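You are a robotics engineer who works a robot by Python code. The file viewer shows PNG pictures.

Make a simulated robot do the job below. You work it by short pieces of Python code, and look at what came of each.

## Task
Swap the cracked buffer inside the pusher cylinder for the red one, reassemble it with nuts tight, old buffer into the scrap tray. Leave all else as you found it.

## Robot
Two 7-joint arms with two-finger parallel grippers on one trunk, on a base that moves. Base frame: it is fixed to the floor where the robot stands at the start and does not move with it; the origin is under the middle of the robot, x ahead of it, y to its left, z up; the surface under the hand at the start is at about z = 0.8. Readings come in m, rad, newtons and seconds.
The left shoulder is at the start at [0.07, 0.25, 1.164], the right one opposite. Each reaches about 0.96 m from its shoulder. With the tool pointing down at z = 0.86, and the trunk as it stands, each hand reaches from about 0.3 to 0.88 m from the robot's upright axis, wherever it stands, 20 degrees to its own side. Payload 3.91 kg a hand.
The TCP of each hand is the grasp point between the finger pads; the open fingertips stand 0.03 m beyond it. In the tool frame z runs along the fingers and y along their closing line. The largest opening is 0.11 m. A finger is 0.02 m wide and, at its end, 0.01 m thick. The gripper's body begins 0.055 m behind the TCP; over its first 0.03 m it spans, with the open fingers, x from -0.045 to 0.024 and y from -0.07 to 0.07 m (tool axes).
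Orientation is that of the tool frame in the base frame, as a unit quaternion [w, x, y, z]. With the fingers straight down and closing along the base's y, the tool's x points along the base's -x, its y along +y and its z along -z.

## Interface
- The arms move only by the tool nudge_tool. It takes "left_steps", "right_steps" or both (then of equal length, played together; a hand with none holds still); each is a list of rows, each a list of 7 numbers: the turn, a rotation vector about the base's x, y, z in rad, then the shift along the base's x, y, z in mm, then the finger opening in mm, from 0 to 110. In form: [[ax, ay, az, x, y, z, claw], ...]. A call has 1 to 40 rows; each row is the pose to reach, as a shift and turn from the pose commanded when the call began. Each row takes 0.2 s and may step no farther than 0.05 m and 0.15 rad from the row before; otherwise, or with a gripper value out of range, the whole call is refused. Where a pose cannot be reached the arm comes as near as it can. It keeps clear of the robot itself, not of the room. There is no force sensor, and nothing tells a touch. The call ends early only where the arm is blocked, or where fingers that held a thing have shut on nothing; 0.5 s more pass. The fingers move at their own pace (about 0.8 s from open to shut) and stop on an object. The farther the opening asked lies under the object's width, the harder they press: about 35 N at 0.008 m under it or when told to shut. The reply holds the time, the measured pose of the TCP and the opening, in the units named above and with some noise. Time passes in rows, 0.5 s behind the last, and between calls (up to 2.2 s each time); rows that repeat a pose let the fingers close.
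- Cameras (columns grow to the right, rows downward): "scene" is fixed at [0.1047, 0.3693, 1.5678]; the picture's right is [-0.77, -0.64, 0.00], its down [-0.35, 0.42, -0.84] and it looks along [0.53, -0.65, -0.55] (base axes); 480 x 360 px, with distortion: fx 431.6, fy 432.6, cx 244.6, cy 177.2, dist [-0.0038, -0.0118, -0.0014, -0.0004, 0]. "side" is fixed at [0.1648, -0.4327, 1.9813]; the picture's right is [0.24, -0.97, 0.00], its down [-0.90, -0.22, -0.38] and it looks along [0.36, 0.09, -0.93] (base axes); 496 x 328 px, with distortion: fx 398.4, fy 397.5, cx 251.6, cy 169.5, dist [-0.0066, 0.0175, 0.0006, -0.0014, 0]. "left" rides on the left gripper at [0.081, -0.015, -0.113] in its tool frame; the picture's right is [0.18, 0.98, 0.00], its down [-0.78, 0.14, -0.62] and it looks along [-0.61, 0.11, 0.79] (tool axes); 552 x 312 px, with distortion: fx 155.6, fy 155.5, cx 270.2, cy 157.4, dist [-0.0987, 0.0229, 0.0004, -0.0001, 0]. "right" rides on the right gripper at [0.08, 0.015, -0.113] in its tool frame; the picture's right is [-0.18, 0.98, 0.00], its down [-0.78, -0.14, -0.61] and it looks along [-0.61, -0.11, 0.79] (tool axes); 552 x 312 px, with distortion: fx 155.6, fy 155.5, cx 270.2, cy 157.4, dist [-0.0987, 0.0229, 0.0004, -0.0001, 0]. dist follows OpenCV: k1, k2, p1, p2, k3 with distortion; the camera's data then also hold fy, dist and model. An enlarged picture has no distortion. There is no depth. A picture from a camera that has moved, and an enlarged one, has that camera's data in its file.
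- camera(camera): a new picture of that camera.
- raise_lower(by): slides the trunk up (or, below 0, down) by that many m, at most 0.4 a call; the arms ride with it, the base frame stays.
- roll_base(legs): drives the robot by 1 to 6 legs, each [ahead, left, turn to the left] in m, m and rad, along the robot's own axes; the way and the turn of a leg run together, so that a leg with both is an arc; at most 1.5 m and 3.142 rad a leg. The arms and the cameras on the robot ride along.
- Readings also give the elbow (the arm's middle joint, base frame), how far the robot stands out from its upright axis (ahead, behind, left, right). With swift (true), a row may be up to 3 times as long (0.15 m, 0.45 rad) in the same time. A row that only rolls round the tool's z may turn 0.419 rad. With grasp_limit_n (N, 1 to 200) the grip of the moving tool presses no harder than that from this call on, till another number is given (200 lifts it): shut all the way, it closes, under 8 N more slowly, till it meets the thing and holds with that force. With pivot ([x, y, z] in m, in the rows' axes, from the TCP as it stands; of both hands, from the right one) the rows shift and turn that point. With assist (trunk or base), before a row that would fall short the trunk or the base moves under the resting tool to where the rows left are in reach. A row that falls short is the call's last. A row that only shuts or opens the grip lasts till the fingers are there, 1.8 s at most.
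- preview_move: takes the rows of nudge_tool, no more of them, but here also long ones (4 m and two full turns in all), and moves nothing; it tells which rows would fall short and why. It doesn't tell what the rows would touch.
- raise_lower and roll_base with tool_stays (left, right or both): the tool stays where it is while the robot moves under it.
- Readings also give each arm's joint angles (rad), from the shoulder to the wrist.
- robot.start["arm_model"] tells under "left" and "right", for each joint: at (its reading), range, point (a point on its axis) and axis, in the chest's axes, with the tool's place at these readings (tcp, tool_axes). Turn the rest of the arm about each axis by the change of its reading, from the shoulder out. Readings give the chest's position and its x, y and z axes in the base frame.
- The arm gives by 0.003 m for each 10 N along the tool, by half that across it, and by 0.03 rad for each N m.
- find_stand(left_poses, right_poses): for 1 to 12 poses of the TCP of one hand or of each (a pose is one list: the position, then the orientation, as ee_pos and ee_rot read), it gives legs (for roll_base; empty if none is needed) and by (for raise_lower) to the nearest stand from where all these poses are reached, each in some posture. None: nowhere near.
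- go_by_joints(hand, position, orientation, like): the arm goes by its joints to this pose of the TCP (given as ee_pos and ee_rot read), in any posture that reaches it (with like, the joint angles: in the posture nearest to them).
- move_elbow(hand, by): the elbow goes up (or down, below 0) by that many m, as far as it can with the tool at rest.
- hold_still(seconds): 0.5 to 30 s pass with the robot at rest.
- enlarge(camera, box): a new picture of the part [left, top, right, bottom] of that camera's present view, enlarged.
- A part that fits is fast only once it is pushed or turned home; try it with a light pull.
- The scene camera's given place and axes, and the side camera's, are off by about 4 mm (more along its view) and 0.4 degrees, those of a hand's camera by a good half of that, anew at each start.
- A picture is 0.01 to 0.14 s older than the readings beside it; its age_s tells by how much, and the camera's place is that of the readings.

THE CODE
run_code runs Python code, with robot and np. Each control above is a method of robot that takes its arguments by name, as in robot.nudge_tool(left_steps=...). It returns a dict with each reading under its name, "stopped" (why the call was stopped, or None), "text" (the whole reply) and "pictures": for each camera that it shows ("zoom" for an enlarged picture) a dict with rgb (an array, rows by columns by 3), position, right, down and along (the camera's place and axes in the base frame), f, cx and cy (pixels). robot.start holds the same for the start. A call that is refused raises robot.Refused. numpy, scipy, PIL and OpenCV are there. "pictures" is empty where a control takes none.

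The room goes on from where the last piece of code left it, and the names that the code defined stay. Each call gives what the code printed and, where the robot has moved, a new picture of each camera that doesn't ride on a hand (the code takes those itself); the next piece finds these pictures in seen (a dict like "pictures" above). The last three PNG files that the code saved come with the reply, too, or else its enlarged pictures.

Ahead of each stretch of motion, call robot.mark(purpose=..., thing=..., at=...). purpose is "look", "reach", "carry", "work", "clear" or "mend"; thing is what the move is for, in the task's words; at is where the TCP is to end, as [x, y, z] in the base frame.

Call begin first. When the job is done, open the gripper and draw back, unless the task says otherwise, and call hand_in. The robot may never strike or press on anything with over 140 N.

Request:
begin()

```text
The code runs in /workdir/runs/start0.
t: 0.0
left_ee_pos: [0.7049, 0.1101, 1.203]
left_ee_rot: [-0.001, 0.0, 1.0, 0.001]
left_gripper_width: 0.11
left_joint angles: [1.824, 0.291, -1.37, 1.052, -1.489, 1.923, -2.342]
left_elbow: [0.4465, 0.3449, 1.2656]
right_ee_pos: [0.4203, -0.4461, 1.2484]
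right_ee_rot: [0.0, 0.0, 1.0, 0.001]
right_gripper_width: 0.11
right_joint angles: [0.038, 2.115, 0.337, 1.89, 2.21, -1.709, 0.45]
right_elbow: [0.0795, -0.5895, 1.3788]
trunk travel left (down, up): [-0.599, 0.341]
robot x, y, heading: [0.0001, 0.0014, 0.003]
stands out: [0.762, 0.29, 0.426, 0.676]
chest position: [0.0041, -0.0002, 1.1649]
chest axes: [[1.0, 0.0, -0.0035], [0.0, 1.0, 0.0013], [0.0035, -0.0013, 1.0]]
at 0 s; pictures: scene, side
```

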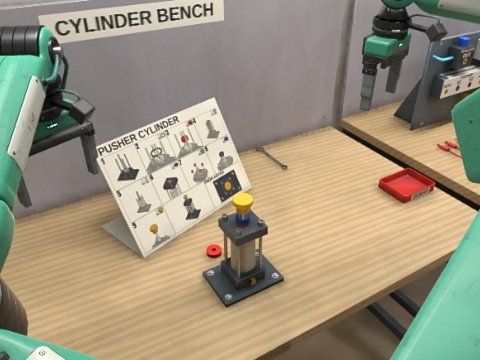

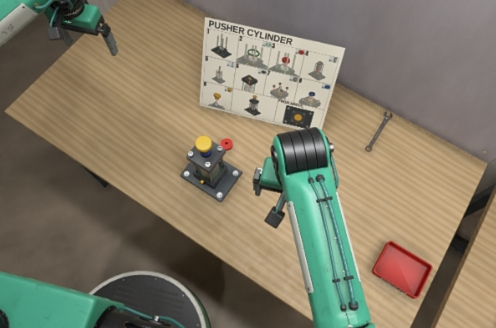

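```python
from PIL import Image
import cv2
print(robot.start.keys())
def save(p,name,scale=1):
    im=Image.fromarray(p['rgb'] if isinstance(p,dict) else p)
    if scale!=1: im=im.resize((int(im.width*scale),int(im.height*scale)),Image.LANCZOS)
    im.save(name)
r=robot.enlarge(camera='side',box=[190,10,350,135]); z1=r['pictures']['zoom']; print(z1['rgb'].shape, {k:v for k,v in z1.items() if k!='rgb'}); save(z1,'a.png')
r=robot.enlarge(camera='scene',box=[90,90,260,260]); z2=r['pictures']['zoom']; save(z2,'b.png')
r=robot.enlarge(camera='scene',box=[185,185,305,315]); z3=r['pictures']['zoom']; save(z3,'c.png')
print(r['text'])
```

```text
dict_keys(['stopped', 'text', 't', 'left_ee_pos', 'left_ee_rot', 'left_gripper_width', 'left_joint angles', 'left_elbow', 'right_ee_pos', 'right_ee_rot', 'right_gripper_width', 'right_joint angles', 'right_elbow', 'trunk travel left (down, up)', 'robot x, y, heading', 'stands out', 'chest position', 'chest axes', 'pictures', 'arm_model'])
(324, 496, 3) {'position': array([ 0.1648, -0.4327,  1.9813]), 'right': array([ 0.2402, -0.9707,  0.    ]), 'down': array([-0.8997, -0.2226, -0.3754]), 'along': array([ 0.3644,  0.0902, -0.9269]), 'f': 1028.6, 'cx': 200.0, 'cy': 413.5, 'age_s': 0.101}
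2.76 times; it has an f, cx and cy of its own
at 0 s; pictures: a.png, b.png, c.png
```

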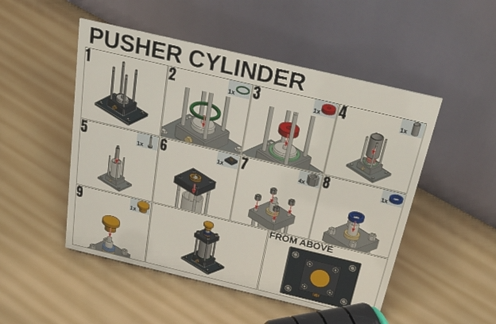

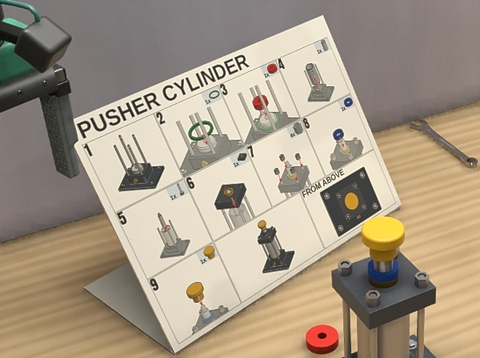

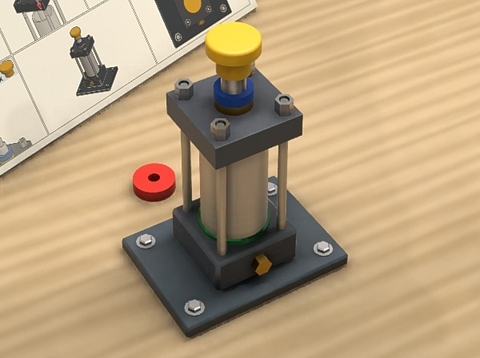

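```python
def zoom(cam,box):
    return robot.enlarge(camera=cam,box=[int(round(b)) for b in box])['pictures']['zoom']
def grid(ims,cols):
    h=max(i.shape[0] for i in ims); w=max(i.shape[1] for i in ims)
    rows=(len(ims)+cols-1)//cols
    g=np.zeros((h*rows,w*cols,3),np.uint8)
    for k,i in enumerate(ims):
        g[(k//cols)*h:(k//cols)*h+i.shape[0],(k%cols)*w:(k%cols)*w+i.shape[1]]=i
    return g
save(grid([zoom('side',b)['rgb'] for b in [[200,25,272,73],[268,35,340,83],[198,55,270,103],[262,67,334,115],[196,78,268,126],[258,88,330,136]]],2),'a.png',1.4)
save(grid([zoom('scene',b)['rgb'] for b in [[95,135,175,195],[155,100,235,160],[110,170,190,230],[170,135,250,195],[125,195,205,255],[180,165,260,225]]],2),'b.png',1.4)
save(grid([zoom('scene',[205,188,285,248])['rgb'],zoom('scene',[200,240,290,310])['rgb'],zoom('side',[170,128,252,183])['rgb'],zoom('side',[170,155,252,210])['rgb']],2),'c.png',1.4)
```

```text
at 0 s; pictures: a.png, b.png, c.png
```

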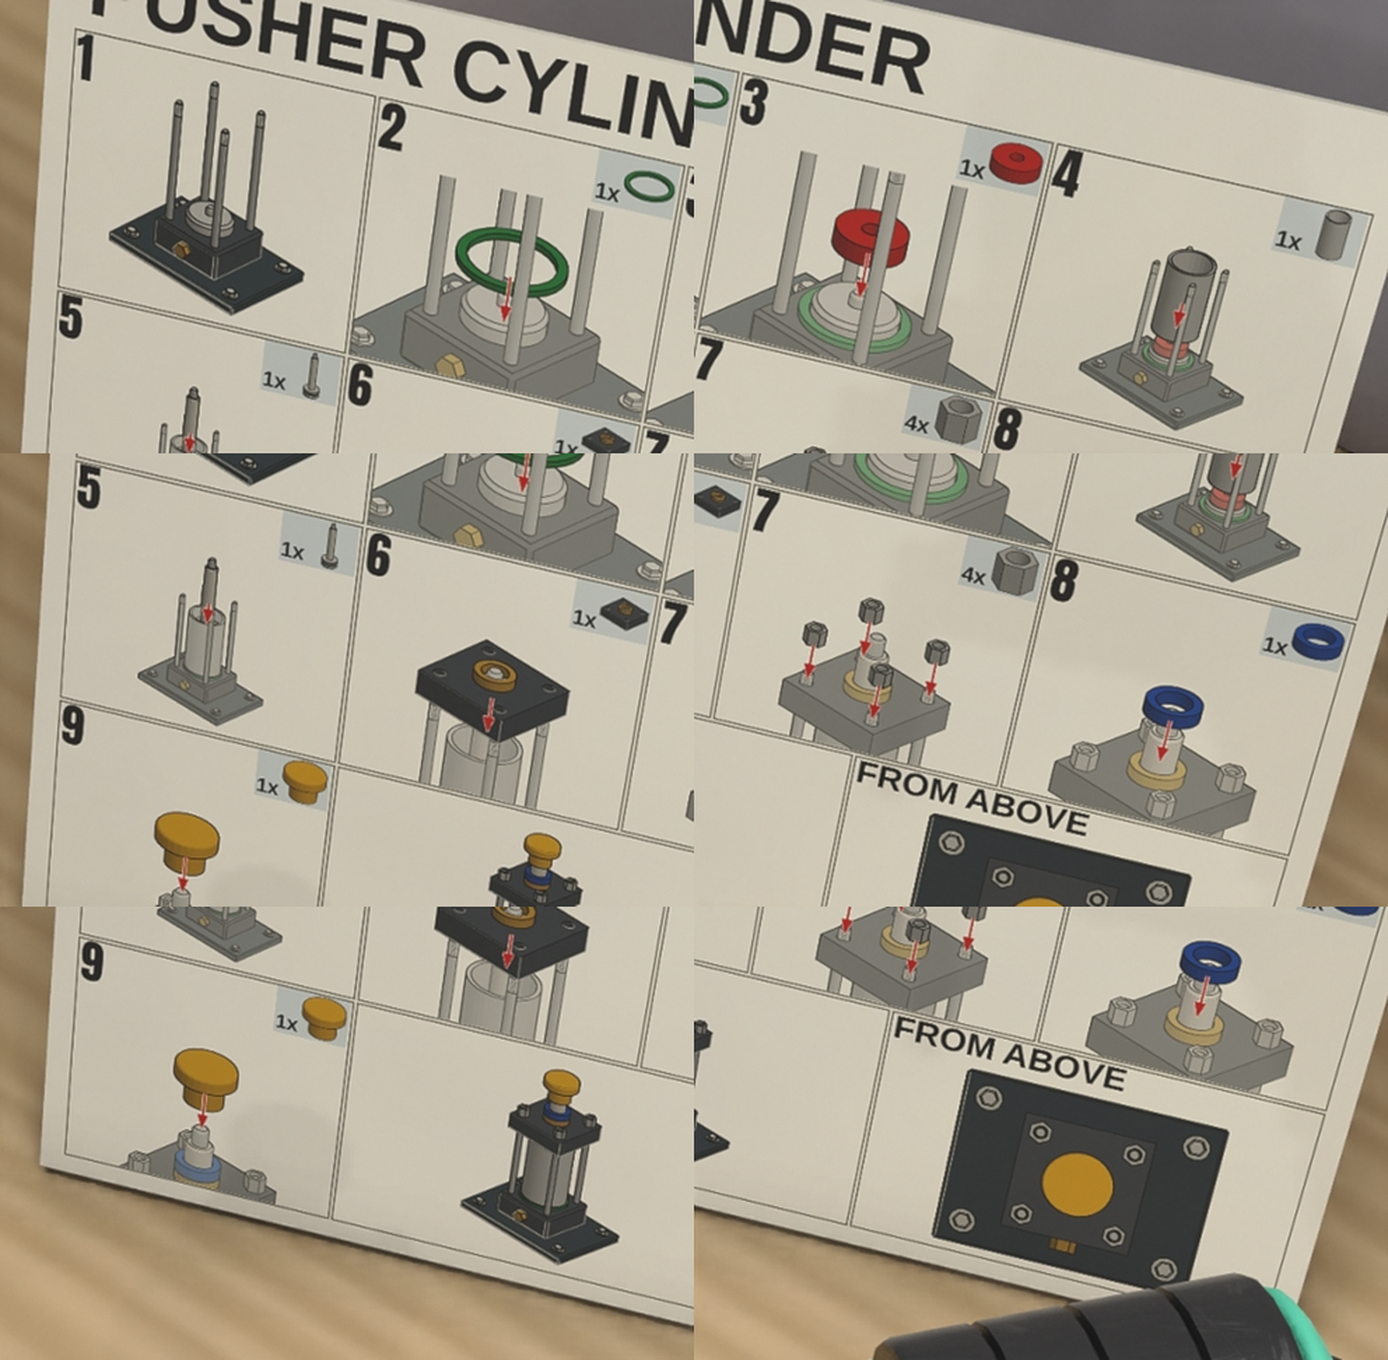

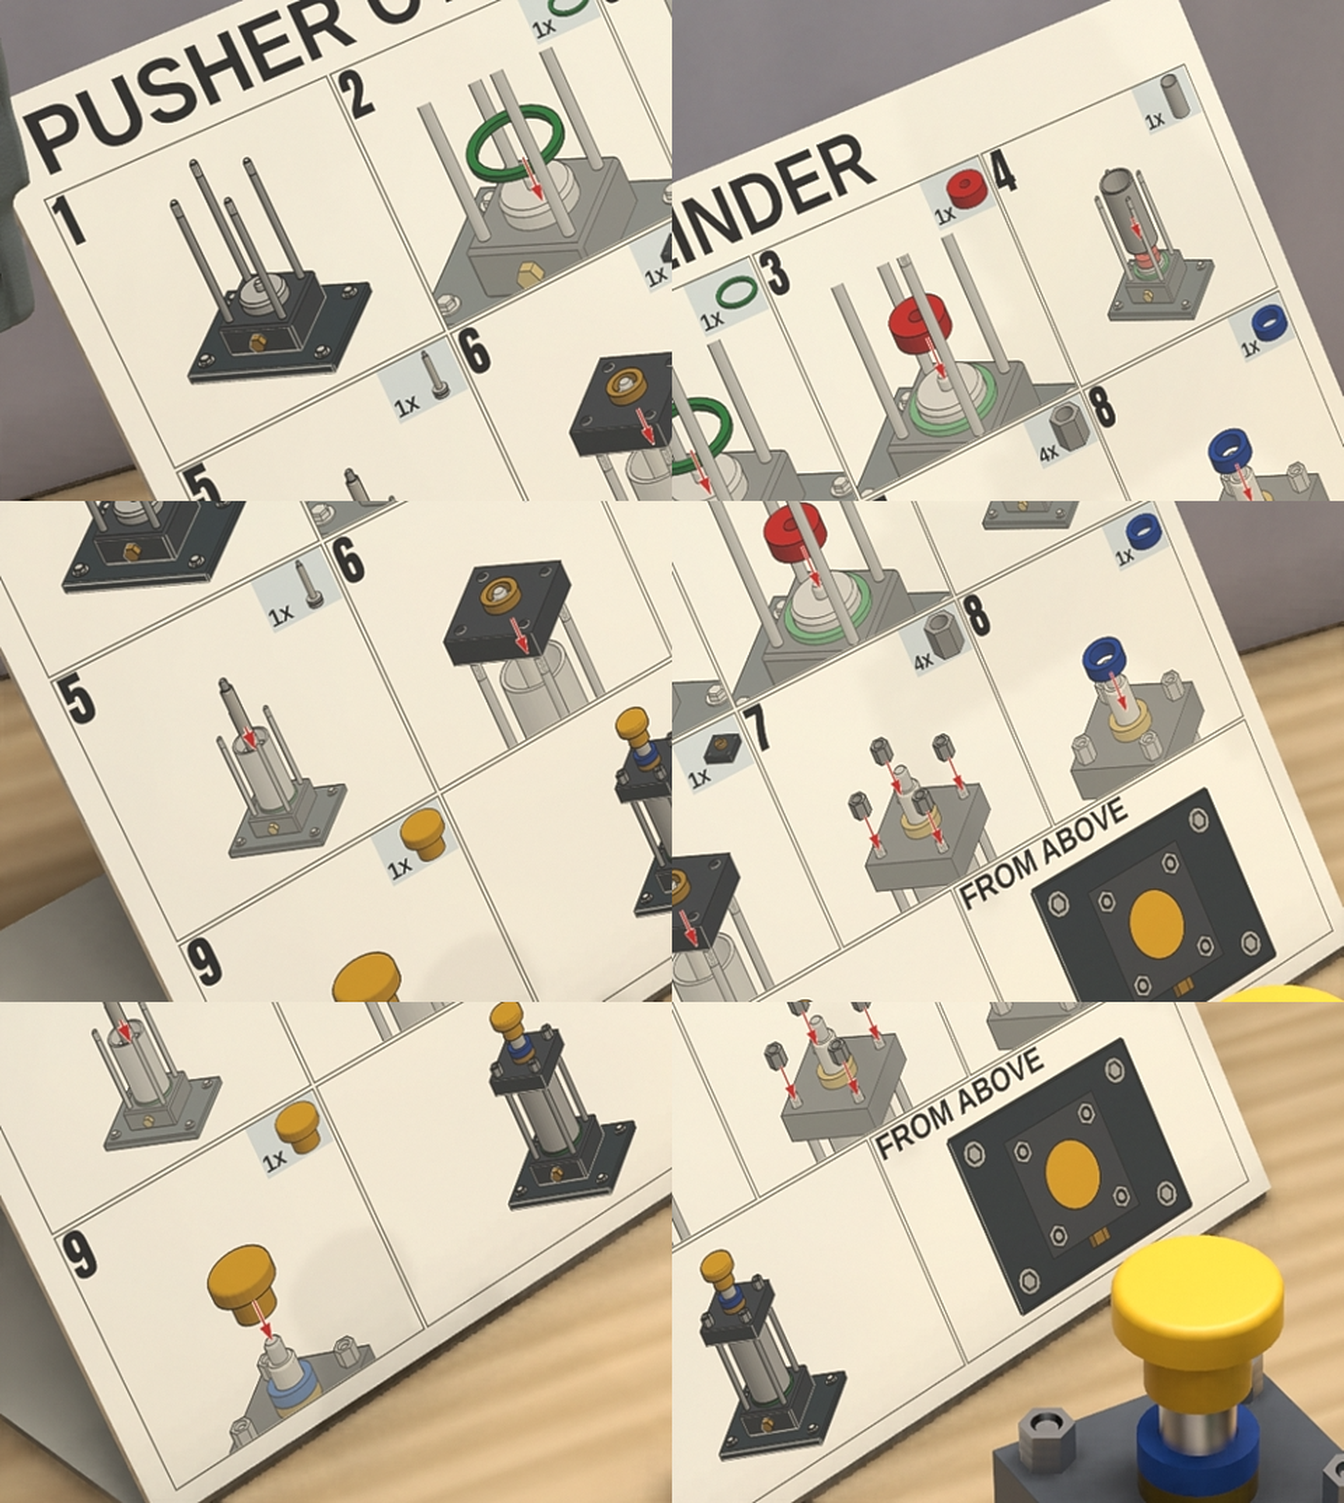

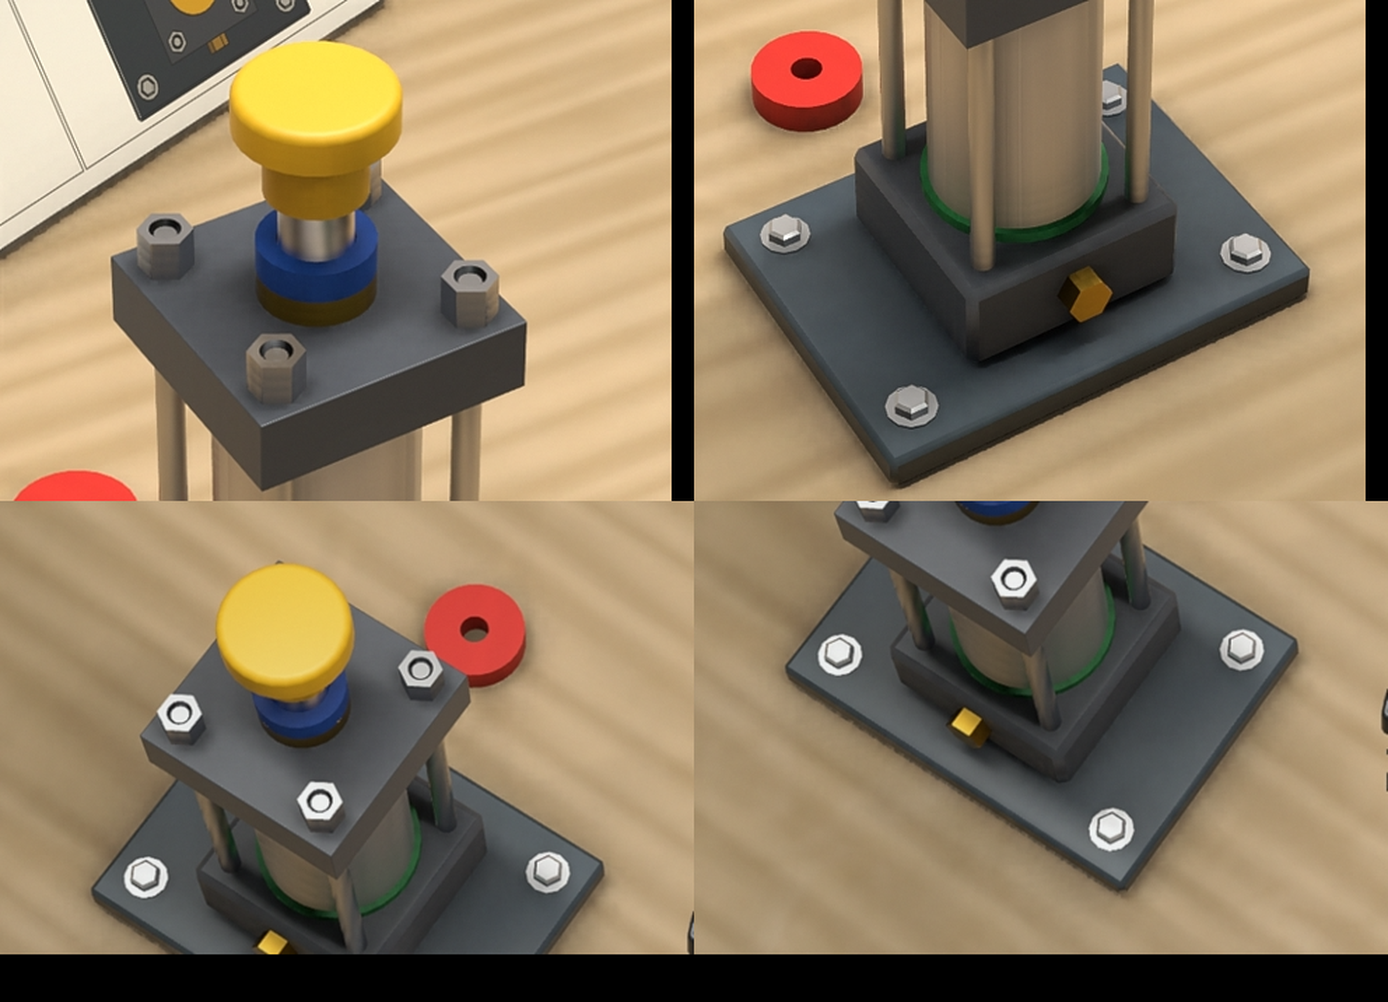

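```python
L=robot.camera(camera='left')['pictures']['left']; R=robot.camera(camera='right')['pictures']['right']
print({k:v for k,v in L.items() if k!='rgb'}); print({k:v for k,v in R.items() if k!='rgb'})
save(grid([L['rgb'],R['rgb']],1),'a.png',2)
save(grid([zoom('side',[340,105,422,160])['rgb'],zoom('scene',[235,130,315,190])['rgb'],zoom('side',[355,235,455,302])['rgb'],zoom('scene',[365,155,445,215])['rgb']],2),'b.png',1.4)
print(robot.start['arm_model'])
print({k:v for k,v in robot.start['pictures']['scene'].items() if k!='rgb'})
print([m for m in dir(robot) if not m.startswith('_')])
```

```text
{'position': array([0.6247, 0.0945, 1.3157]), 'right': array([-1.779e-01,  9.840e-01,  1.000e-04]), 'down': array([0.7766, 0.1404, 0.6142]), 'along': array([ 0.6043,  0.1093, -0.7892]), 'f': 155.6, 'cx': 270.2, 'cy': 157.4, 'fy': 155.5, 'dist': array([-0.0987,  0.0229,  0.0004, -0.0001,  0.    ]), 'model': 'radial', 'age_s': 0.09}
{'position': array([ 0.3427, -0.4319,  1.3627]), 'right': array([1.774e-01, 9.842e-01, 6.000e-04]), 'down': array([ 0.7762, -0.1402,  0.6147]), 'along': array([ 0.6051, -0.1086, -0.7888]), 'f': 155.6, 'cx': 270.2, 'cy': 157.4, 'fy': 155.5, 'dist': array([-0.0987,  0.0229,  0.0004, -0.0001,  0.    ]), 'model': 'radial', 'age_s': 0.077}
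{'left': {'at': [1.82404, 0.29217, -1.37078, 1.05278, -1.48894, 1.9237, -2.34171], 'range': [[-1.15192, 2.96706], [-0.40143, 2.56563], [-2.56563, 2.56563], [0.03491, 2.51327], [-2.86234, 2.86234], [-2.00713, 2.00713], [-3.00197, 3.00197]], 'point': [[0.0659, 0.1759, 0.0003], [0.0659, 0.2515, 0.0002], [0.177, 0.2861, 0.0294], [0.4408, 0.348, 0.1027], [0.5319, 0.2827, 0.1458], [0.6959, 0.1135, 0.234], [0.6963, 0.1134, 0.179]], 'axis': [[0.0, -1.0, 0.0013], [-0.254, 0.0012, 0.9672], [-0.9262, -0.2883, -0.2428], [0.3042, -0.1915, -0.9331], [-0.6519, 0.6724, -0.3505], [0.7171, 0.697, 0.0032], [-0.0059, 0.0015, 1.0]], 'slides': [False, False, False, False, False, False, False], 'tcp': [0.6971, 0.1132, 0.044], 'tool_axes': [[-1.0, -0.0003, -0.0059], [-0.0002, 1.0, -0.0015], [0.0059, -0.0015, -1.0]]}, 'right': {'at': [0.03875, 2.11516, 0.3372, 1.89019, 2.20994, -1.70938, 0.45012], 'range': [[-1.15192, 2.96706], [-0.40143, 2.56563], [-2.56563, 2.56563], [0.03491, 2.51327], [-2.86234, 2.86234], [-2.00713, 2.00713], [-3.00197, 3.00197]], 'point': [[0.0659, -0.1729, 0.0008], [0.0659, -0.2485, 0.0009], [0.0633, -0.3511, 0.0631], [0.0758, -0.587, 0.2147], [0.1866, -0.5511, 0.2436], [0.4107, -0.4425, 0.2796], [0.4111, -0.4426, 0.2246]], 'axis': [[0.0, -1.0, 0.0013], [-0.9991, 0.0, -0.0422], [-0.0219, -0.8548, 0.5185], [-0.3646, 0.4897, 0.792], [0.8907, 0.4314, 0.1433], [0.4354, -0.9002, 0.004], [0.0064, -0.0014, -1.0]], 'slides': [False, False, False, False, False, False, False], 'tcp': [0.412, -0.4428, 0.0896], 'tool_axes': [[-1.0, -0.0004, -0.0064], [-0.0004, 1.0, -0.0014], [0.0064, -0.0014, -1.0]]}}
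{'position': array([0.1047, 0.3693, 1.5678]), 'right': array([-0.7721, -0.6355,  0.    ]), 'down': array([-0.3473,  0.422 , -0.8375]), 'along': array([ 0.5322, -0.6466, -0.5465]), 'f': 431.6, 'cx': 244.6, 'cy': 177.2, 'fy': 432.6, 'dist': array([-0.0038, -0.0118, -0.0014, -0.0004,  0.    ]), 'model': 'radial', 'age_s': 0.104}
['Refused', 'start']
at 0 s; pictures: a.png, b.png
```

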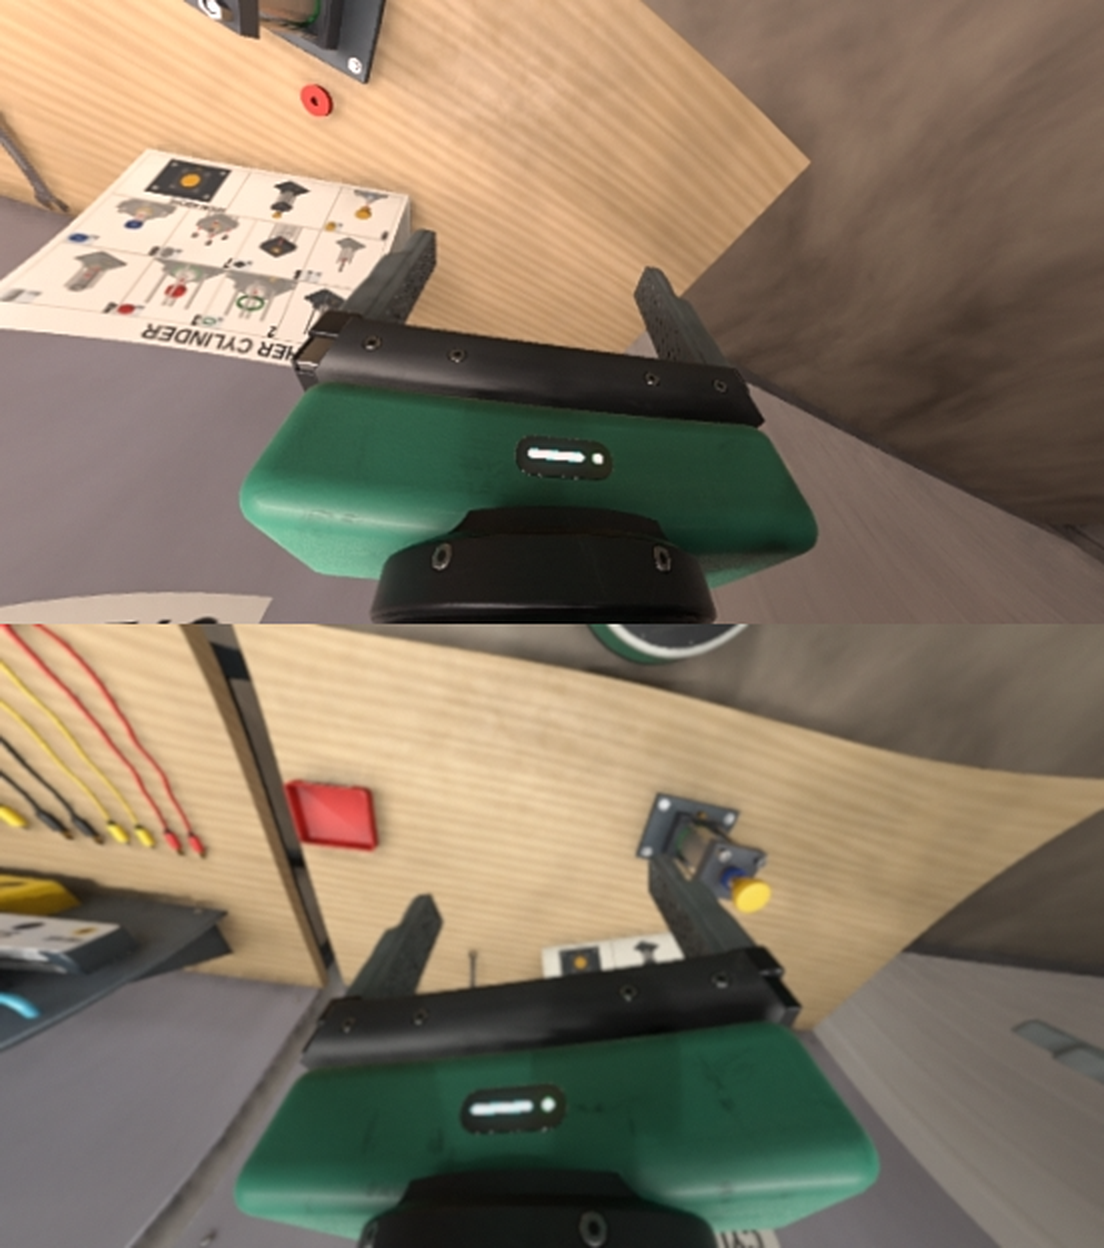

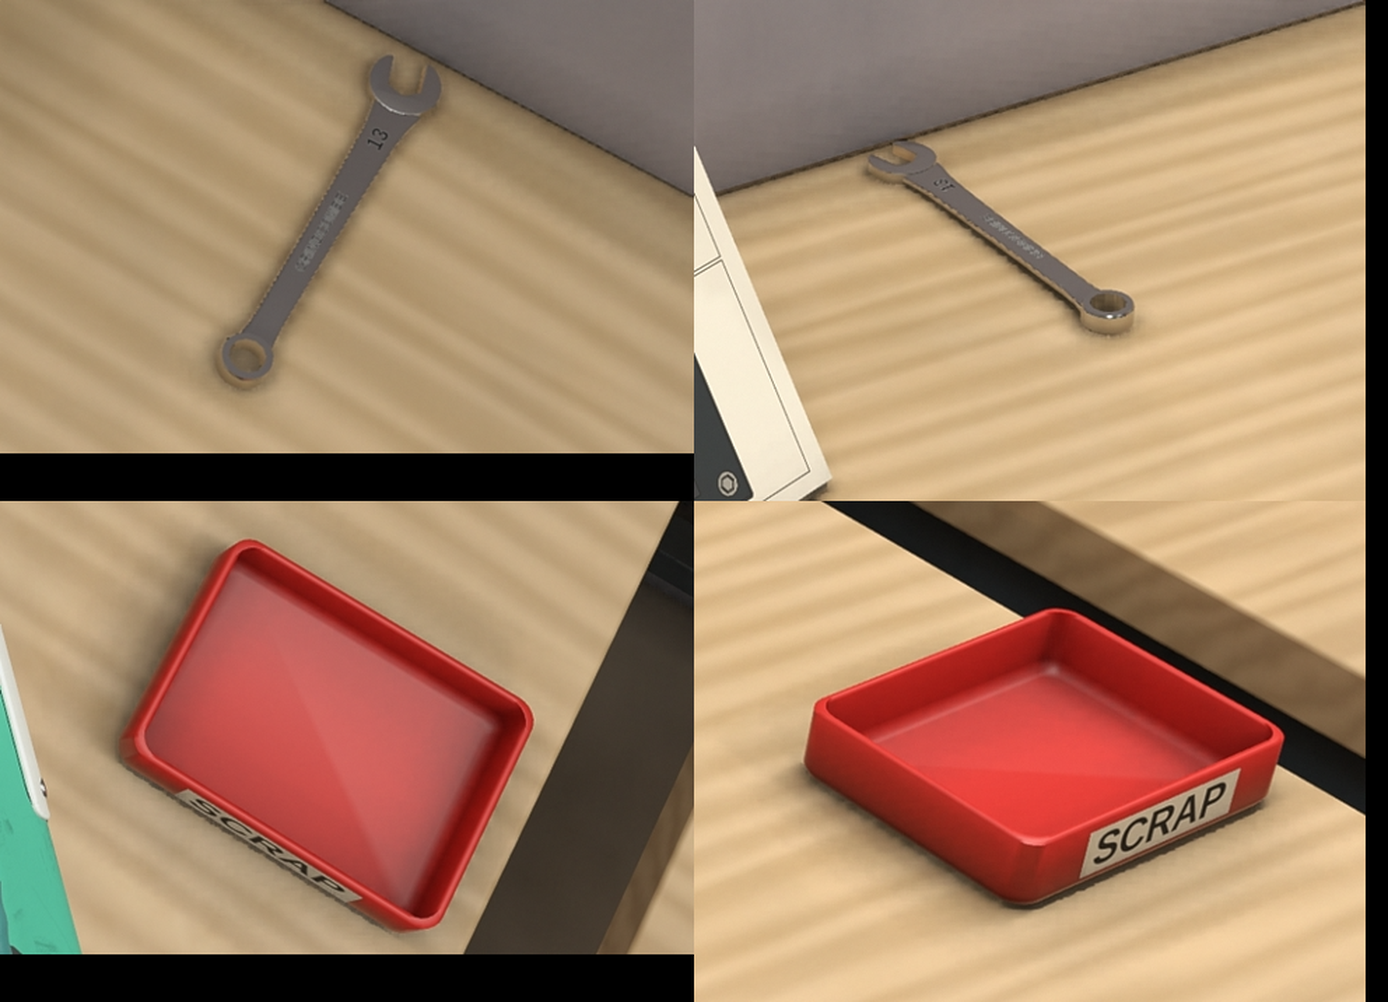

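```python
from scipy.spatial.transform import Rotation as Rot
from scipy.optimize import least_squares
def ray(p,u,v):
    d=p['along']+p['right']*(u-p['cx'])/p['f']+p['down']*(v-p['cy'])/p.get('fy',p['f'])
    return np.array(p['position']),d/np.linalg.norm(d)
def proj(p,X):
    X=np.asarray(X,float); d=X-p['position']; z=d@p['along']
    return np.stack([p['cx']+p['f']*(d@p['right'])/z,p['cy']+p.get('fy',p['f'])*(d@p['down'])/z],-1)
def tri(rays):
    A=np.zeros((3,3));b=np.zeros(3)
    for o,d in rays:
        M=np.eye(3)-np.outer(d,d);A+=M;b+=M@o
    X=np.linalg.solve(A,b)
    return X,[np.linalg.norm((np.eye(3)-np.outer(d,d))@(X-o)) for o,d in rays]
def onz(p,u,v,z):
    o,d=ray(p,u,v); return o+d*(z-o[2])/d[2]
np.set_printoptions(precision=4,suppress=True,linewidth=160)
s1=zoom('scene',[205,188,285,248]);s2=zoom('scene',[200,240,290,310]);d1=zoom('side',[170,128,252,183]);d2=zoom('side',[170,155,252,210])
for p in (s1,s2,d1,d2): print(p['rgb'].shape,p['f'],p['cx'],p['cy'])
def g(k,u,v):
    p=[s1,s2,d1,d2][k]; return ray(p,(u+.5)/1.4-.5-(k%2)*496,(v+.5)/1.4-.5-(k//2)*358)
F={'nutL':[(0,165,230),(2,0,0)],
'nutFL':[(0,276,351),(2,180,713)],
'nutFR':[(0,470,276),(2,320,801)],
'knob':[(0,316,92),(2,285,623)],
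'capFL':[(0,262,424),(2,141,736)],
'capFR':[(0,526,321),(2,333,851)],
'red':[(1,806,68),(2,474,628)],
'boltFL':[(1,911,402),(3,839,652)],
'boltFR':[(1,1246,248),(3,1111,828)],
'boltBR':[(1,1109,94),(3,1242,647)],
'plateFL':[(1,896,463),(3,786,667)],
'plateFR':[(1,1308,270),(3,1122,886)],
}
for k,v in F.items():
    if k=='nutL': continue
    print(k,*tri([g(*a) for a in v]))
```

```text
(358, 480, 3) 2584.2 237.4 -64.8
(358, 480, 3) 2206.8 237.8 -320.5
(324, 496, 3) 2342.9 486.6 244.5
(324, 496, 3) 2342.9 486.6 85.5
nutFL [ 0.5622 -0.1616  0.9795] [np.float64(0.0019308257950034066), np.float64(0.0019308257950035144)]
nutFR [ 0.5427 -0.216   0.9796] [np.float64(0.0019252450973232498), np.float64(0.0019252450973233338)]
knob [ 0.5801 -0.1989  1.0306] [np.float64(0.0020719526270614806), np.float64(0.0020719526270612646)]
capFL [ 0.5555 -0.1482  0.9681] [np.float64(0.0018588463054748173), np.float64(0.0018588463054750035)]
capFR [ 0.5302 -0.2229  0.9674] [np.float64(0.0027190707673865363), np.float64(0.002719070767386662)]
red [ 0.6931 -0.2175  0.8086] [np.float64(0.0023802877726710743), np.float64(0.0023802877726710123)]
boltFL [ 0.5602 -0.1232  0.8121] [np.float64(0.002366361452557838), np.float64(0.0023663614525576823)]
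boltFR [ 0.5171 -0.2433  0.8126] [np.float64(0.002082364666166301), np.float64(0.0020823646661663163)]
boltBR [ 0.5988 -0.2726  0.8125] [np.float64(0.0027231563093757694), np.float64(0.002723156309375888)]
plateFL [ 0.5504 -0.1044  0.8083] [np.float64(0.0026915367803902845), np.float64(0.0026915367803903513)]
plateFR [ 0.4979 -0.2525  0.8074] [np.float64(0.0018674309087747796), np.float64(0.0018674309087746764)]
at 0 s; pictures: 028_zoom.png, 029_zoom.png, 030_zoom.png
```

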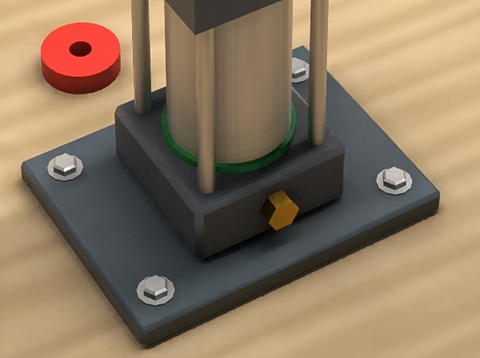

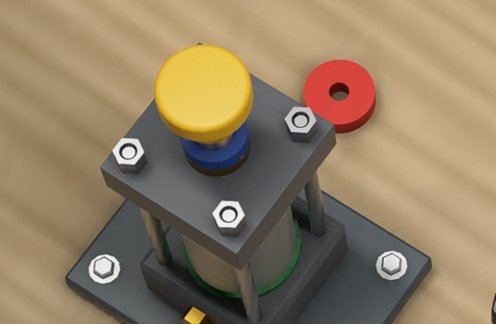

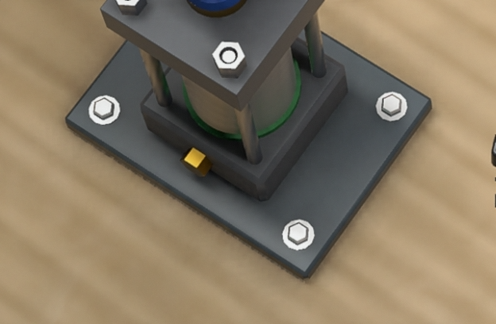

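```python
h1=zoom('scene',[310,0,470,120]);h2=zoom('scene',[0,85,160,205]);h3=zoom('scene',[340,55,420,115]);h4=zoom('side',[20,0,140,80])
save(grid([h['rgb'] for h in (h1,h2,h3,h4)],2),'a.png',1.5)
h5=zoom('right',[160,100,300,200]);h6=zoom('right',[290,75,430,175]);h7=zoom('left',[140,90,280,190]);h8=zoom('left',[270,110,410,210])
save(grid([h['rgb'] for h in (h5,h6,h7,h8)],2),'b.png',1.4)
```

```text
at 0 s; pictures: a.png, b.png
```

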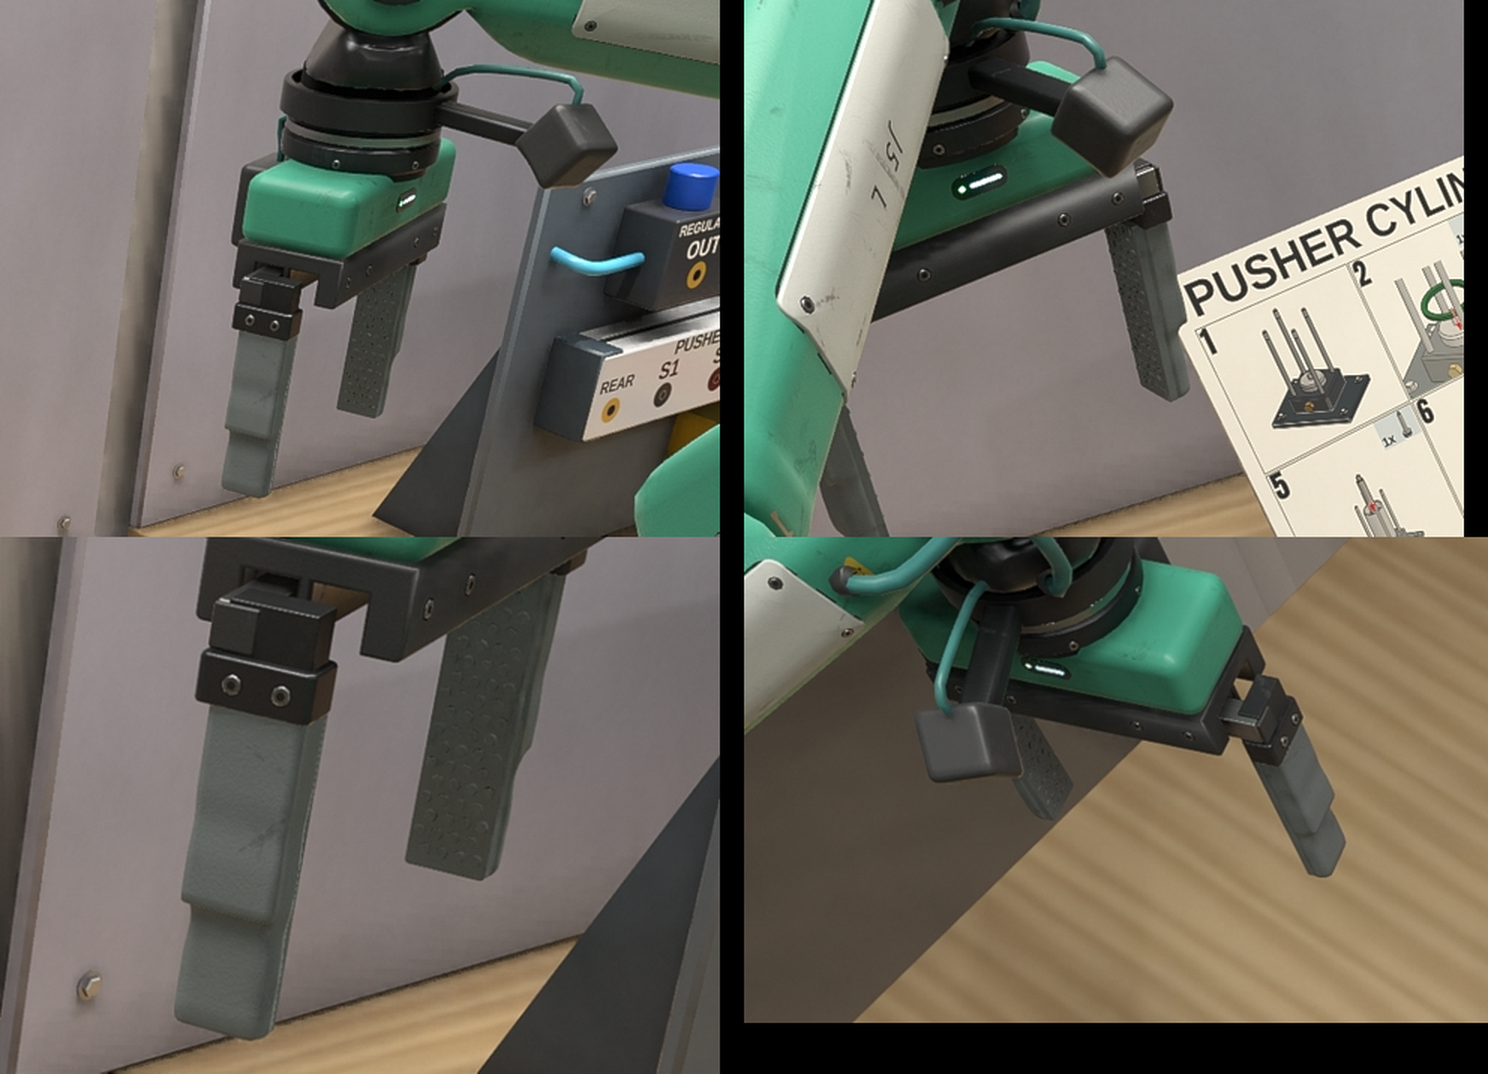

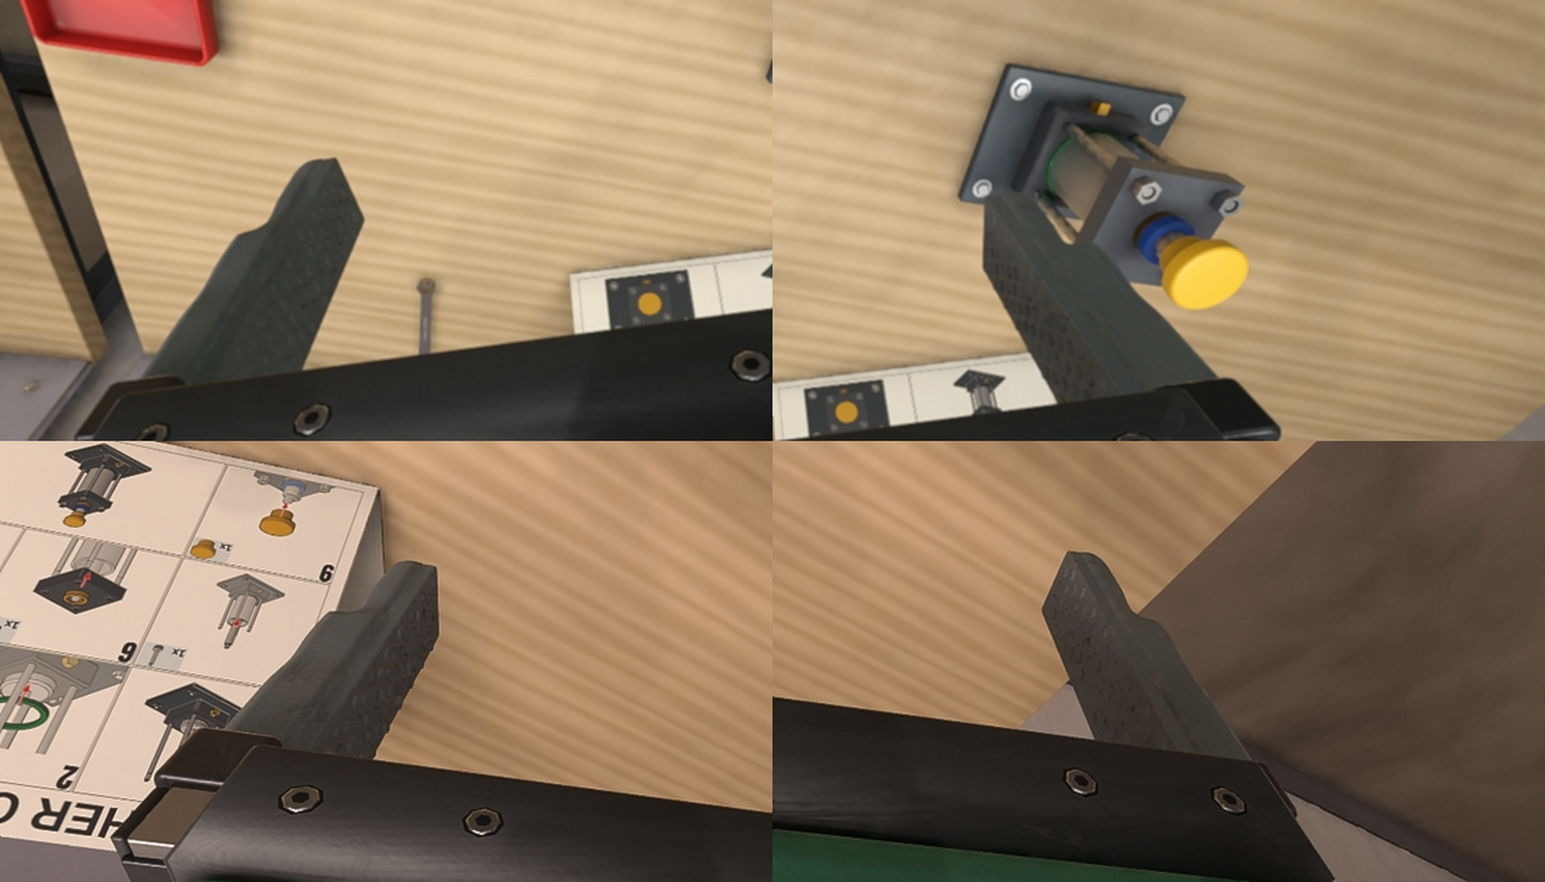

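```python
for i in range(5):
    r=robot.camera(camera='right'); p=r['pictures']['right']
    print(p['position'],p['along'],p['right'])
print(r.keys()); print(r['text'])
for h in (h5,h6): print({k:v for k,v in h.items() if k!='rgb'})
r=robot.preview_move(right_steps=[[0,0,0,0,0,0,110]]); print(r)
```

```text
[ 0.3427 -0.4319  1.3627] [ 0.6051 -0.1086 -0.7888] [0.1774 0.9842 0.0006]
[ 0.3427 -0.4319  1.3627] [ 0.6051 -0.1086 -0.7888] [0.1774 0.9842 0.0006]
[ 0.3427 -0.4319  1.3627] [ 0.6051 -0.1086 -0.7888] [0.1774 0.9842 0.0006]
[ 0.3427 -0.4319  1.3627] [ 0.6051 -0.1086 -0.7888] [0.1774 0.9842 0.0006]
[ 0.3427 -0.4319  1.3627] [ 0.6051 -0.1086 -0.7888] [0.1774 0.9842 0.0006]
dict_keys(['stopped', 'text', 'taken', 'pictures'])
taken
{'position': array([ 0.3427, -0.4319,  1.3627]), 'right': array([0.1774, 0.9842, 0.0006]), 'down': array([ 0.7762, -0.1402,  0.6147]), 'along': array([ 0.6051, -0.1086, -0.7888]), 'f': 460.9, 'cx': 404.6, 'cy': 181.0, 'age_s': 0.077}
{'position': array([ 0.3427, -0.4319,  1.3627]), 'right': array([0.1774, 0.9842, 0.0006]), 'down': array([ 0.7762, -0.1402,  0.6147]), 'along': array([ 0.6051, -0.1086, -0.7888]), 'f': 440.4, 'cx': -4.0, 'cy': 259.9, 'age_s': 0.077}
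{'stopped': None, 'text': 'every row is in reach', 'every row is in reach': '', 'pictures': {}}
at 0 s; pictures: scene, side
```

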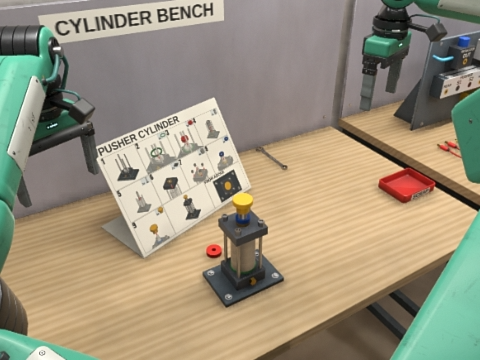

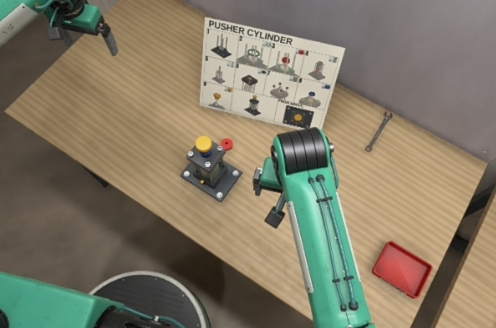

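```python
from PIL import ImageDraw
FULL={'scene':robot.start['pictures']['scene'],'side':robot.start['pictures']['side']}
def projd(p,X):
    X=np.asarray(X,float); d=X-p['position']; z=d@p['along']; x=(d@p['right'])/z; y=(d@p['down'])/z
    k1,k2,p1,p2,k3=p['dist']; r2=x*x+y*y; s=1+k1*r2+k2*r2*r2
    return np.array([p['cx']+p['f']*(x*s+2*p1*x*y+p2*(r2+2*x*x)),p['cy']+p['fy']*(y*s+p1*(r2+2*y*y)+2*p2*x*y)])
def zat(cam,X,k=6):
    p=FULL[cam] if cam in FULL else robot.camera(camera=cam)['pictures'][cam]
    H,W=p['rgb'].shape[:2]; u,v=projd(p,X); w=W/k; h=H/k
    u=np.clip(u,w/2,W-w/2); v=np.clip(v,h/2,H-h/2)
    z=zoom(cam,[u-w/2,v-h/2,u+w/2,v+h/2]); z['cam']=cam; return z
def ticks(p,scale=2,step=20,curves=None,pts=None):
    a=p['rgb'] if isinstance(p,dict) else p
    im=Image.fromarray(a); im=im.resize((int(im.width*scale),int(im.height*scale)),Image.BICUBIC); d=ImageDraw.Draw(im)
    for c in (curves or []):
        for q in c:
            x,y=(q+.5)*scale-.5; d.point([(round(x),round(y))],fill=(0,255,255))
    for q in (pts if pts is not None else []):
        x,y=(np.array(q)+.5)*scale-.5; d.line([x-4,y,x+4,y],fill=(255,0,255)); d.line([x,y-4,x,y+4],fill=(255,0,255))
    return np.array(im)
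S0=robot.start
def Rq(q): return Rot.from_quat([q[1],q[2],q[3],q[0]]).as_matrix()
R0=np.diag([-1.,1,-1])
pr=np.array(S0['right_ee_pos']); pl=np.array(S0['left_ee_pos'])
def tips(p,R,w): return np.array([p+R@np.array([sx*.01,sy*w/2,.03]) for sy in(-1,1) for sx in (1,-1)])
tr=tips(pr,R0,.11); tl=tips(pl,R0,.11)
c1=zat('right',tr[:2].mean(0));c2=zat('right',tr[2:].mean(0));c3=zat('right',[.55,-.2,.82]);c4=zat('right',[.57,-.2,.99])
save(grid([ticks(c,1.5,pts=proj(c,tr)) for c in (c1,c2,c3,c4)],2),'a.png')
c5=zat('scene',tr.mean(0));c6=zat('scene',tl[:2].mean(0));c7=zat('side',tl.mean(0));c8=zat('side',tr[2:].mean(0))
save(grid([ticks(c,1.5,pts=proj(c,np.r_[tr,tl])) for c in (c5,c6,c7,c8)],2),'b.png')
print([c['rgb'].shape for c in (c1,c2,c3,c4,c5,c6,c7,c8)])
```

```text
[(315, 552, 3), (315, 552, 3), (315, 552, 3), (315, 552, 3), (358, 480, 3), (358, 480, 3), (324, 496, 3), (324, 496, 3)]
at 0 s; pictures: a.png, b.png
```

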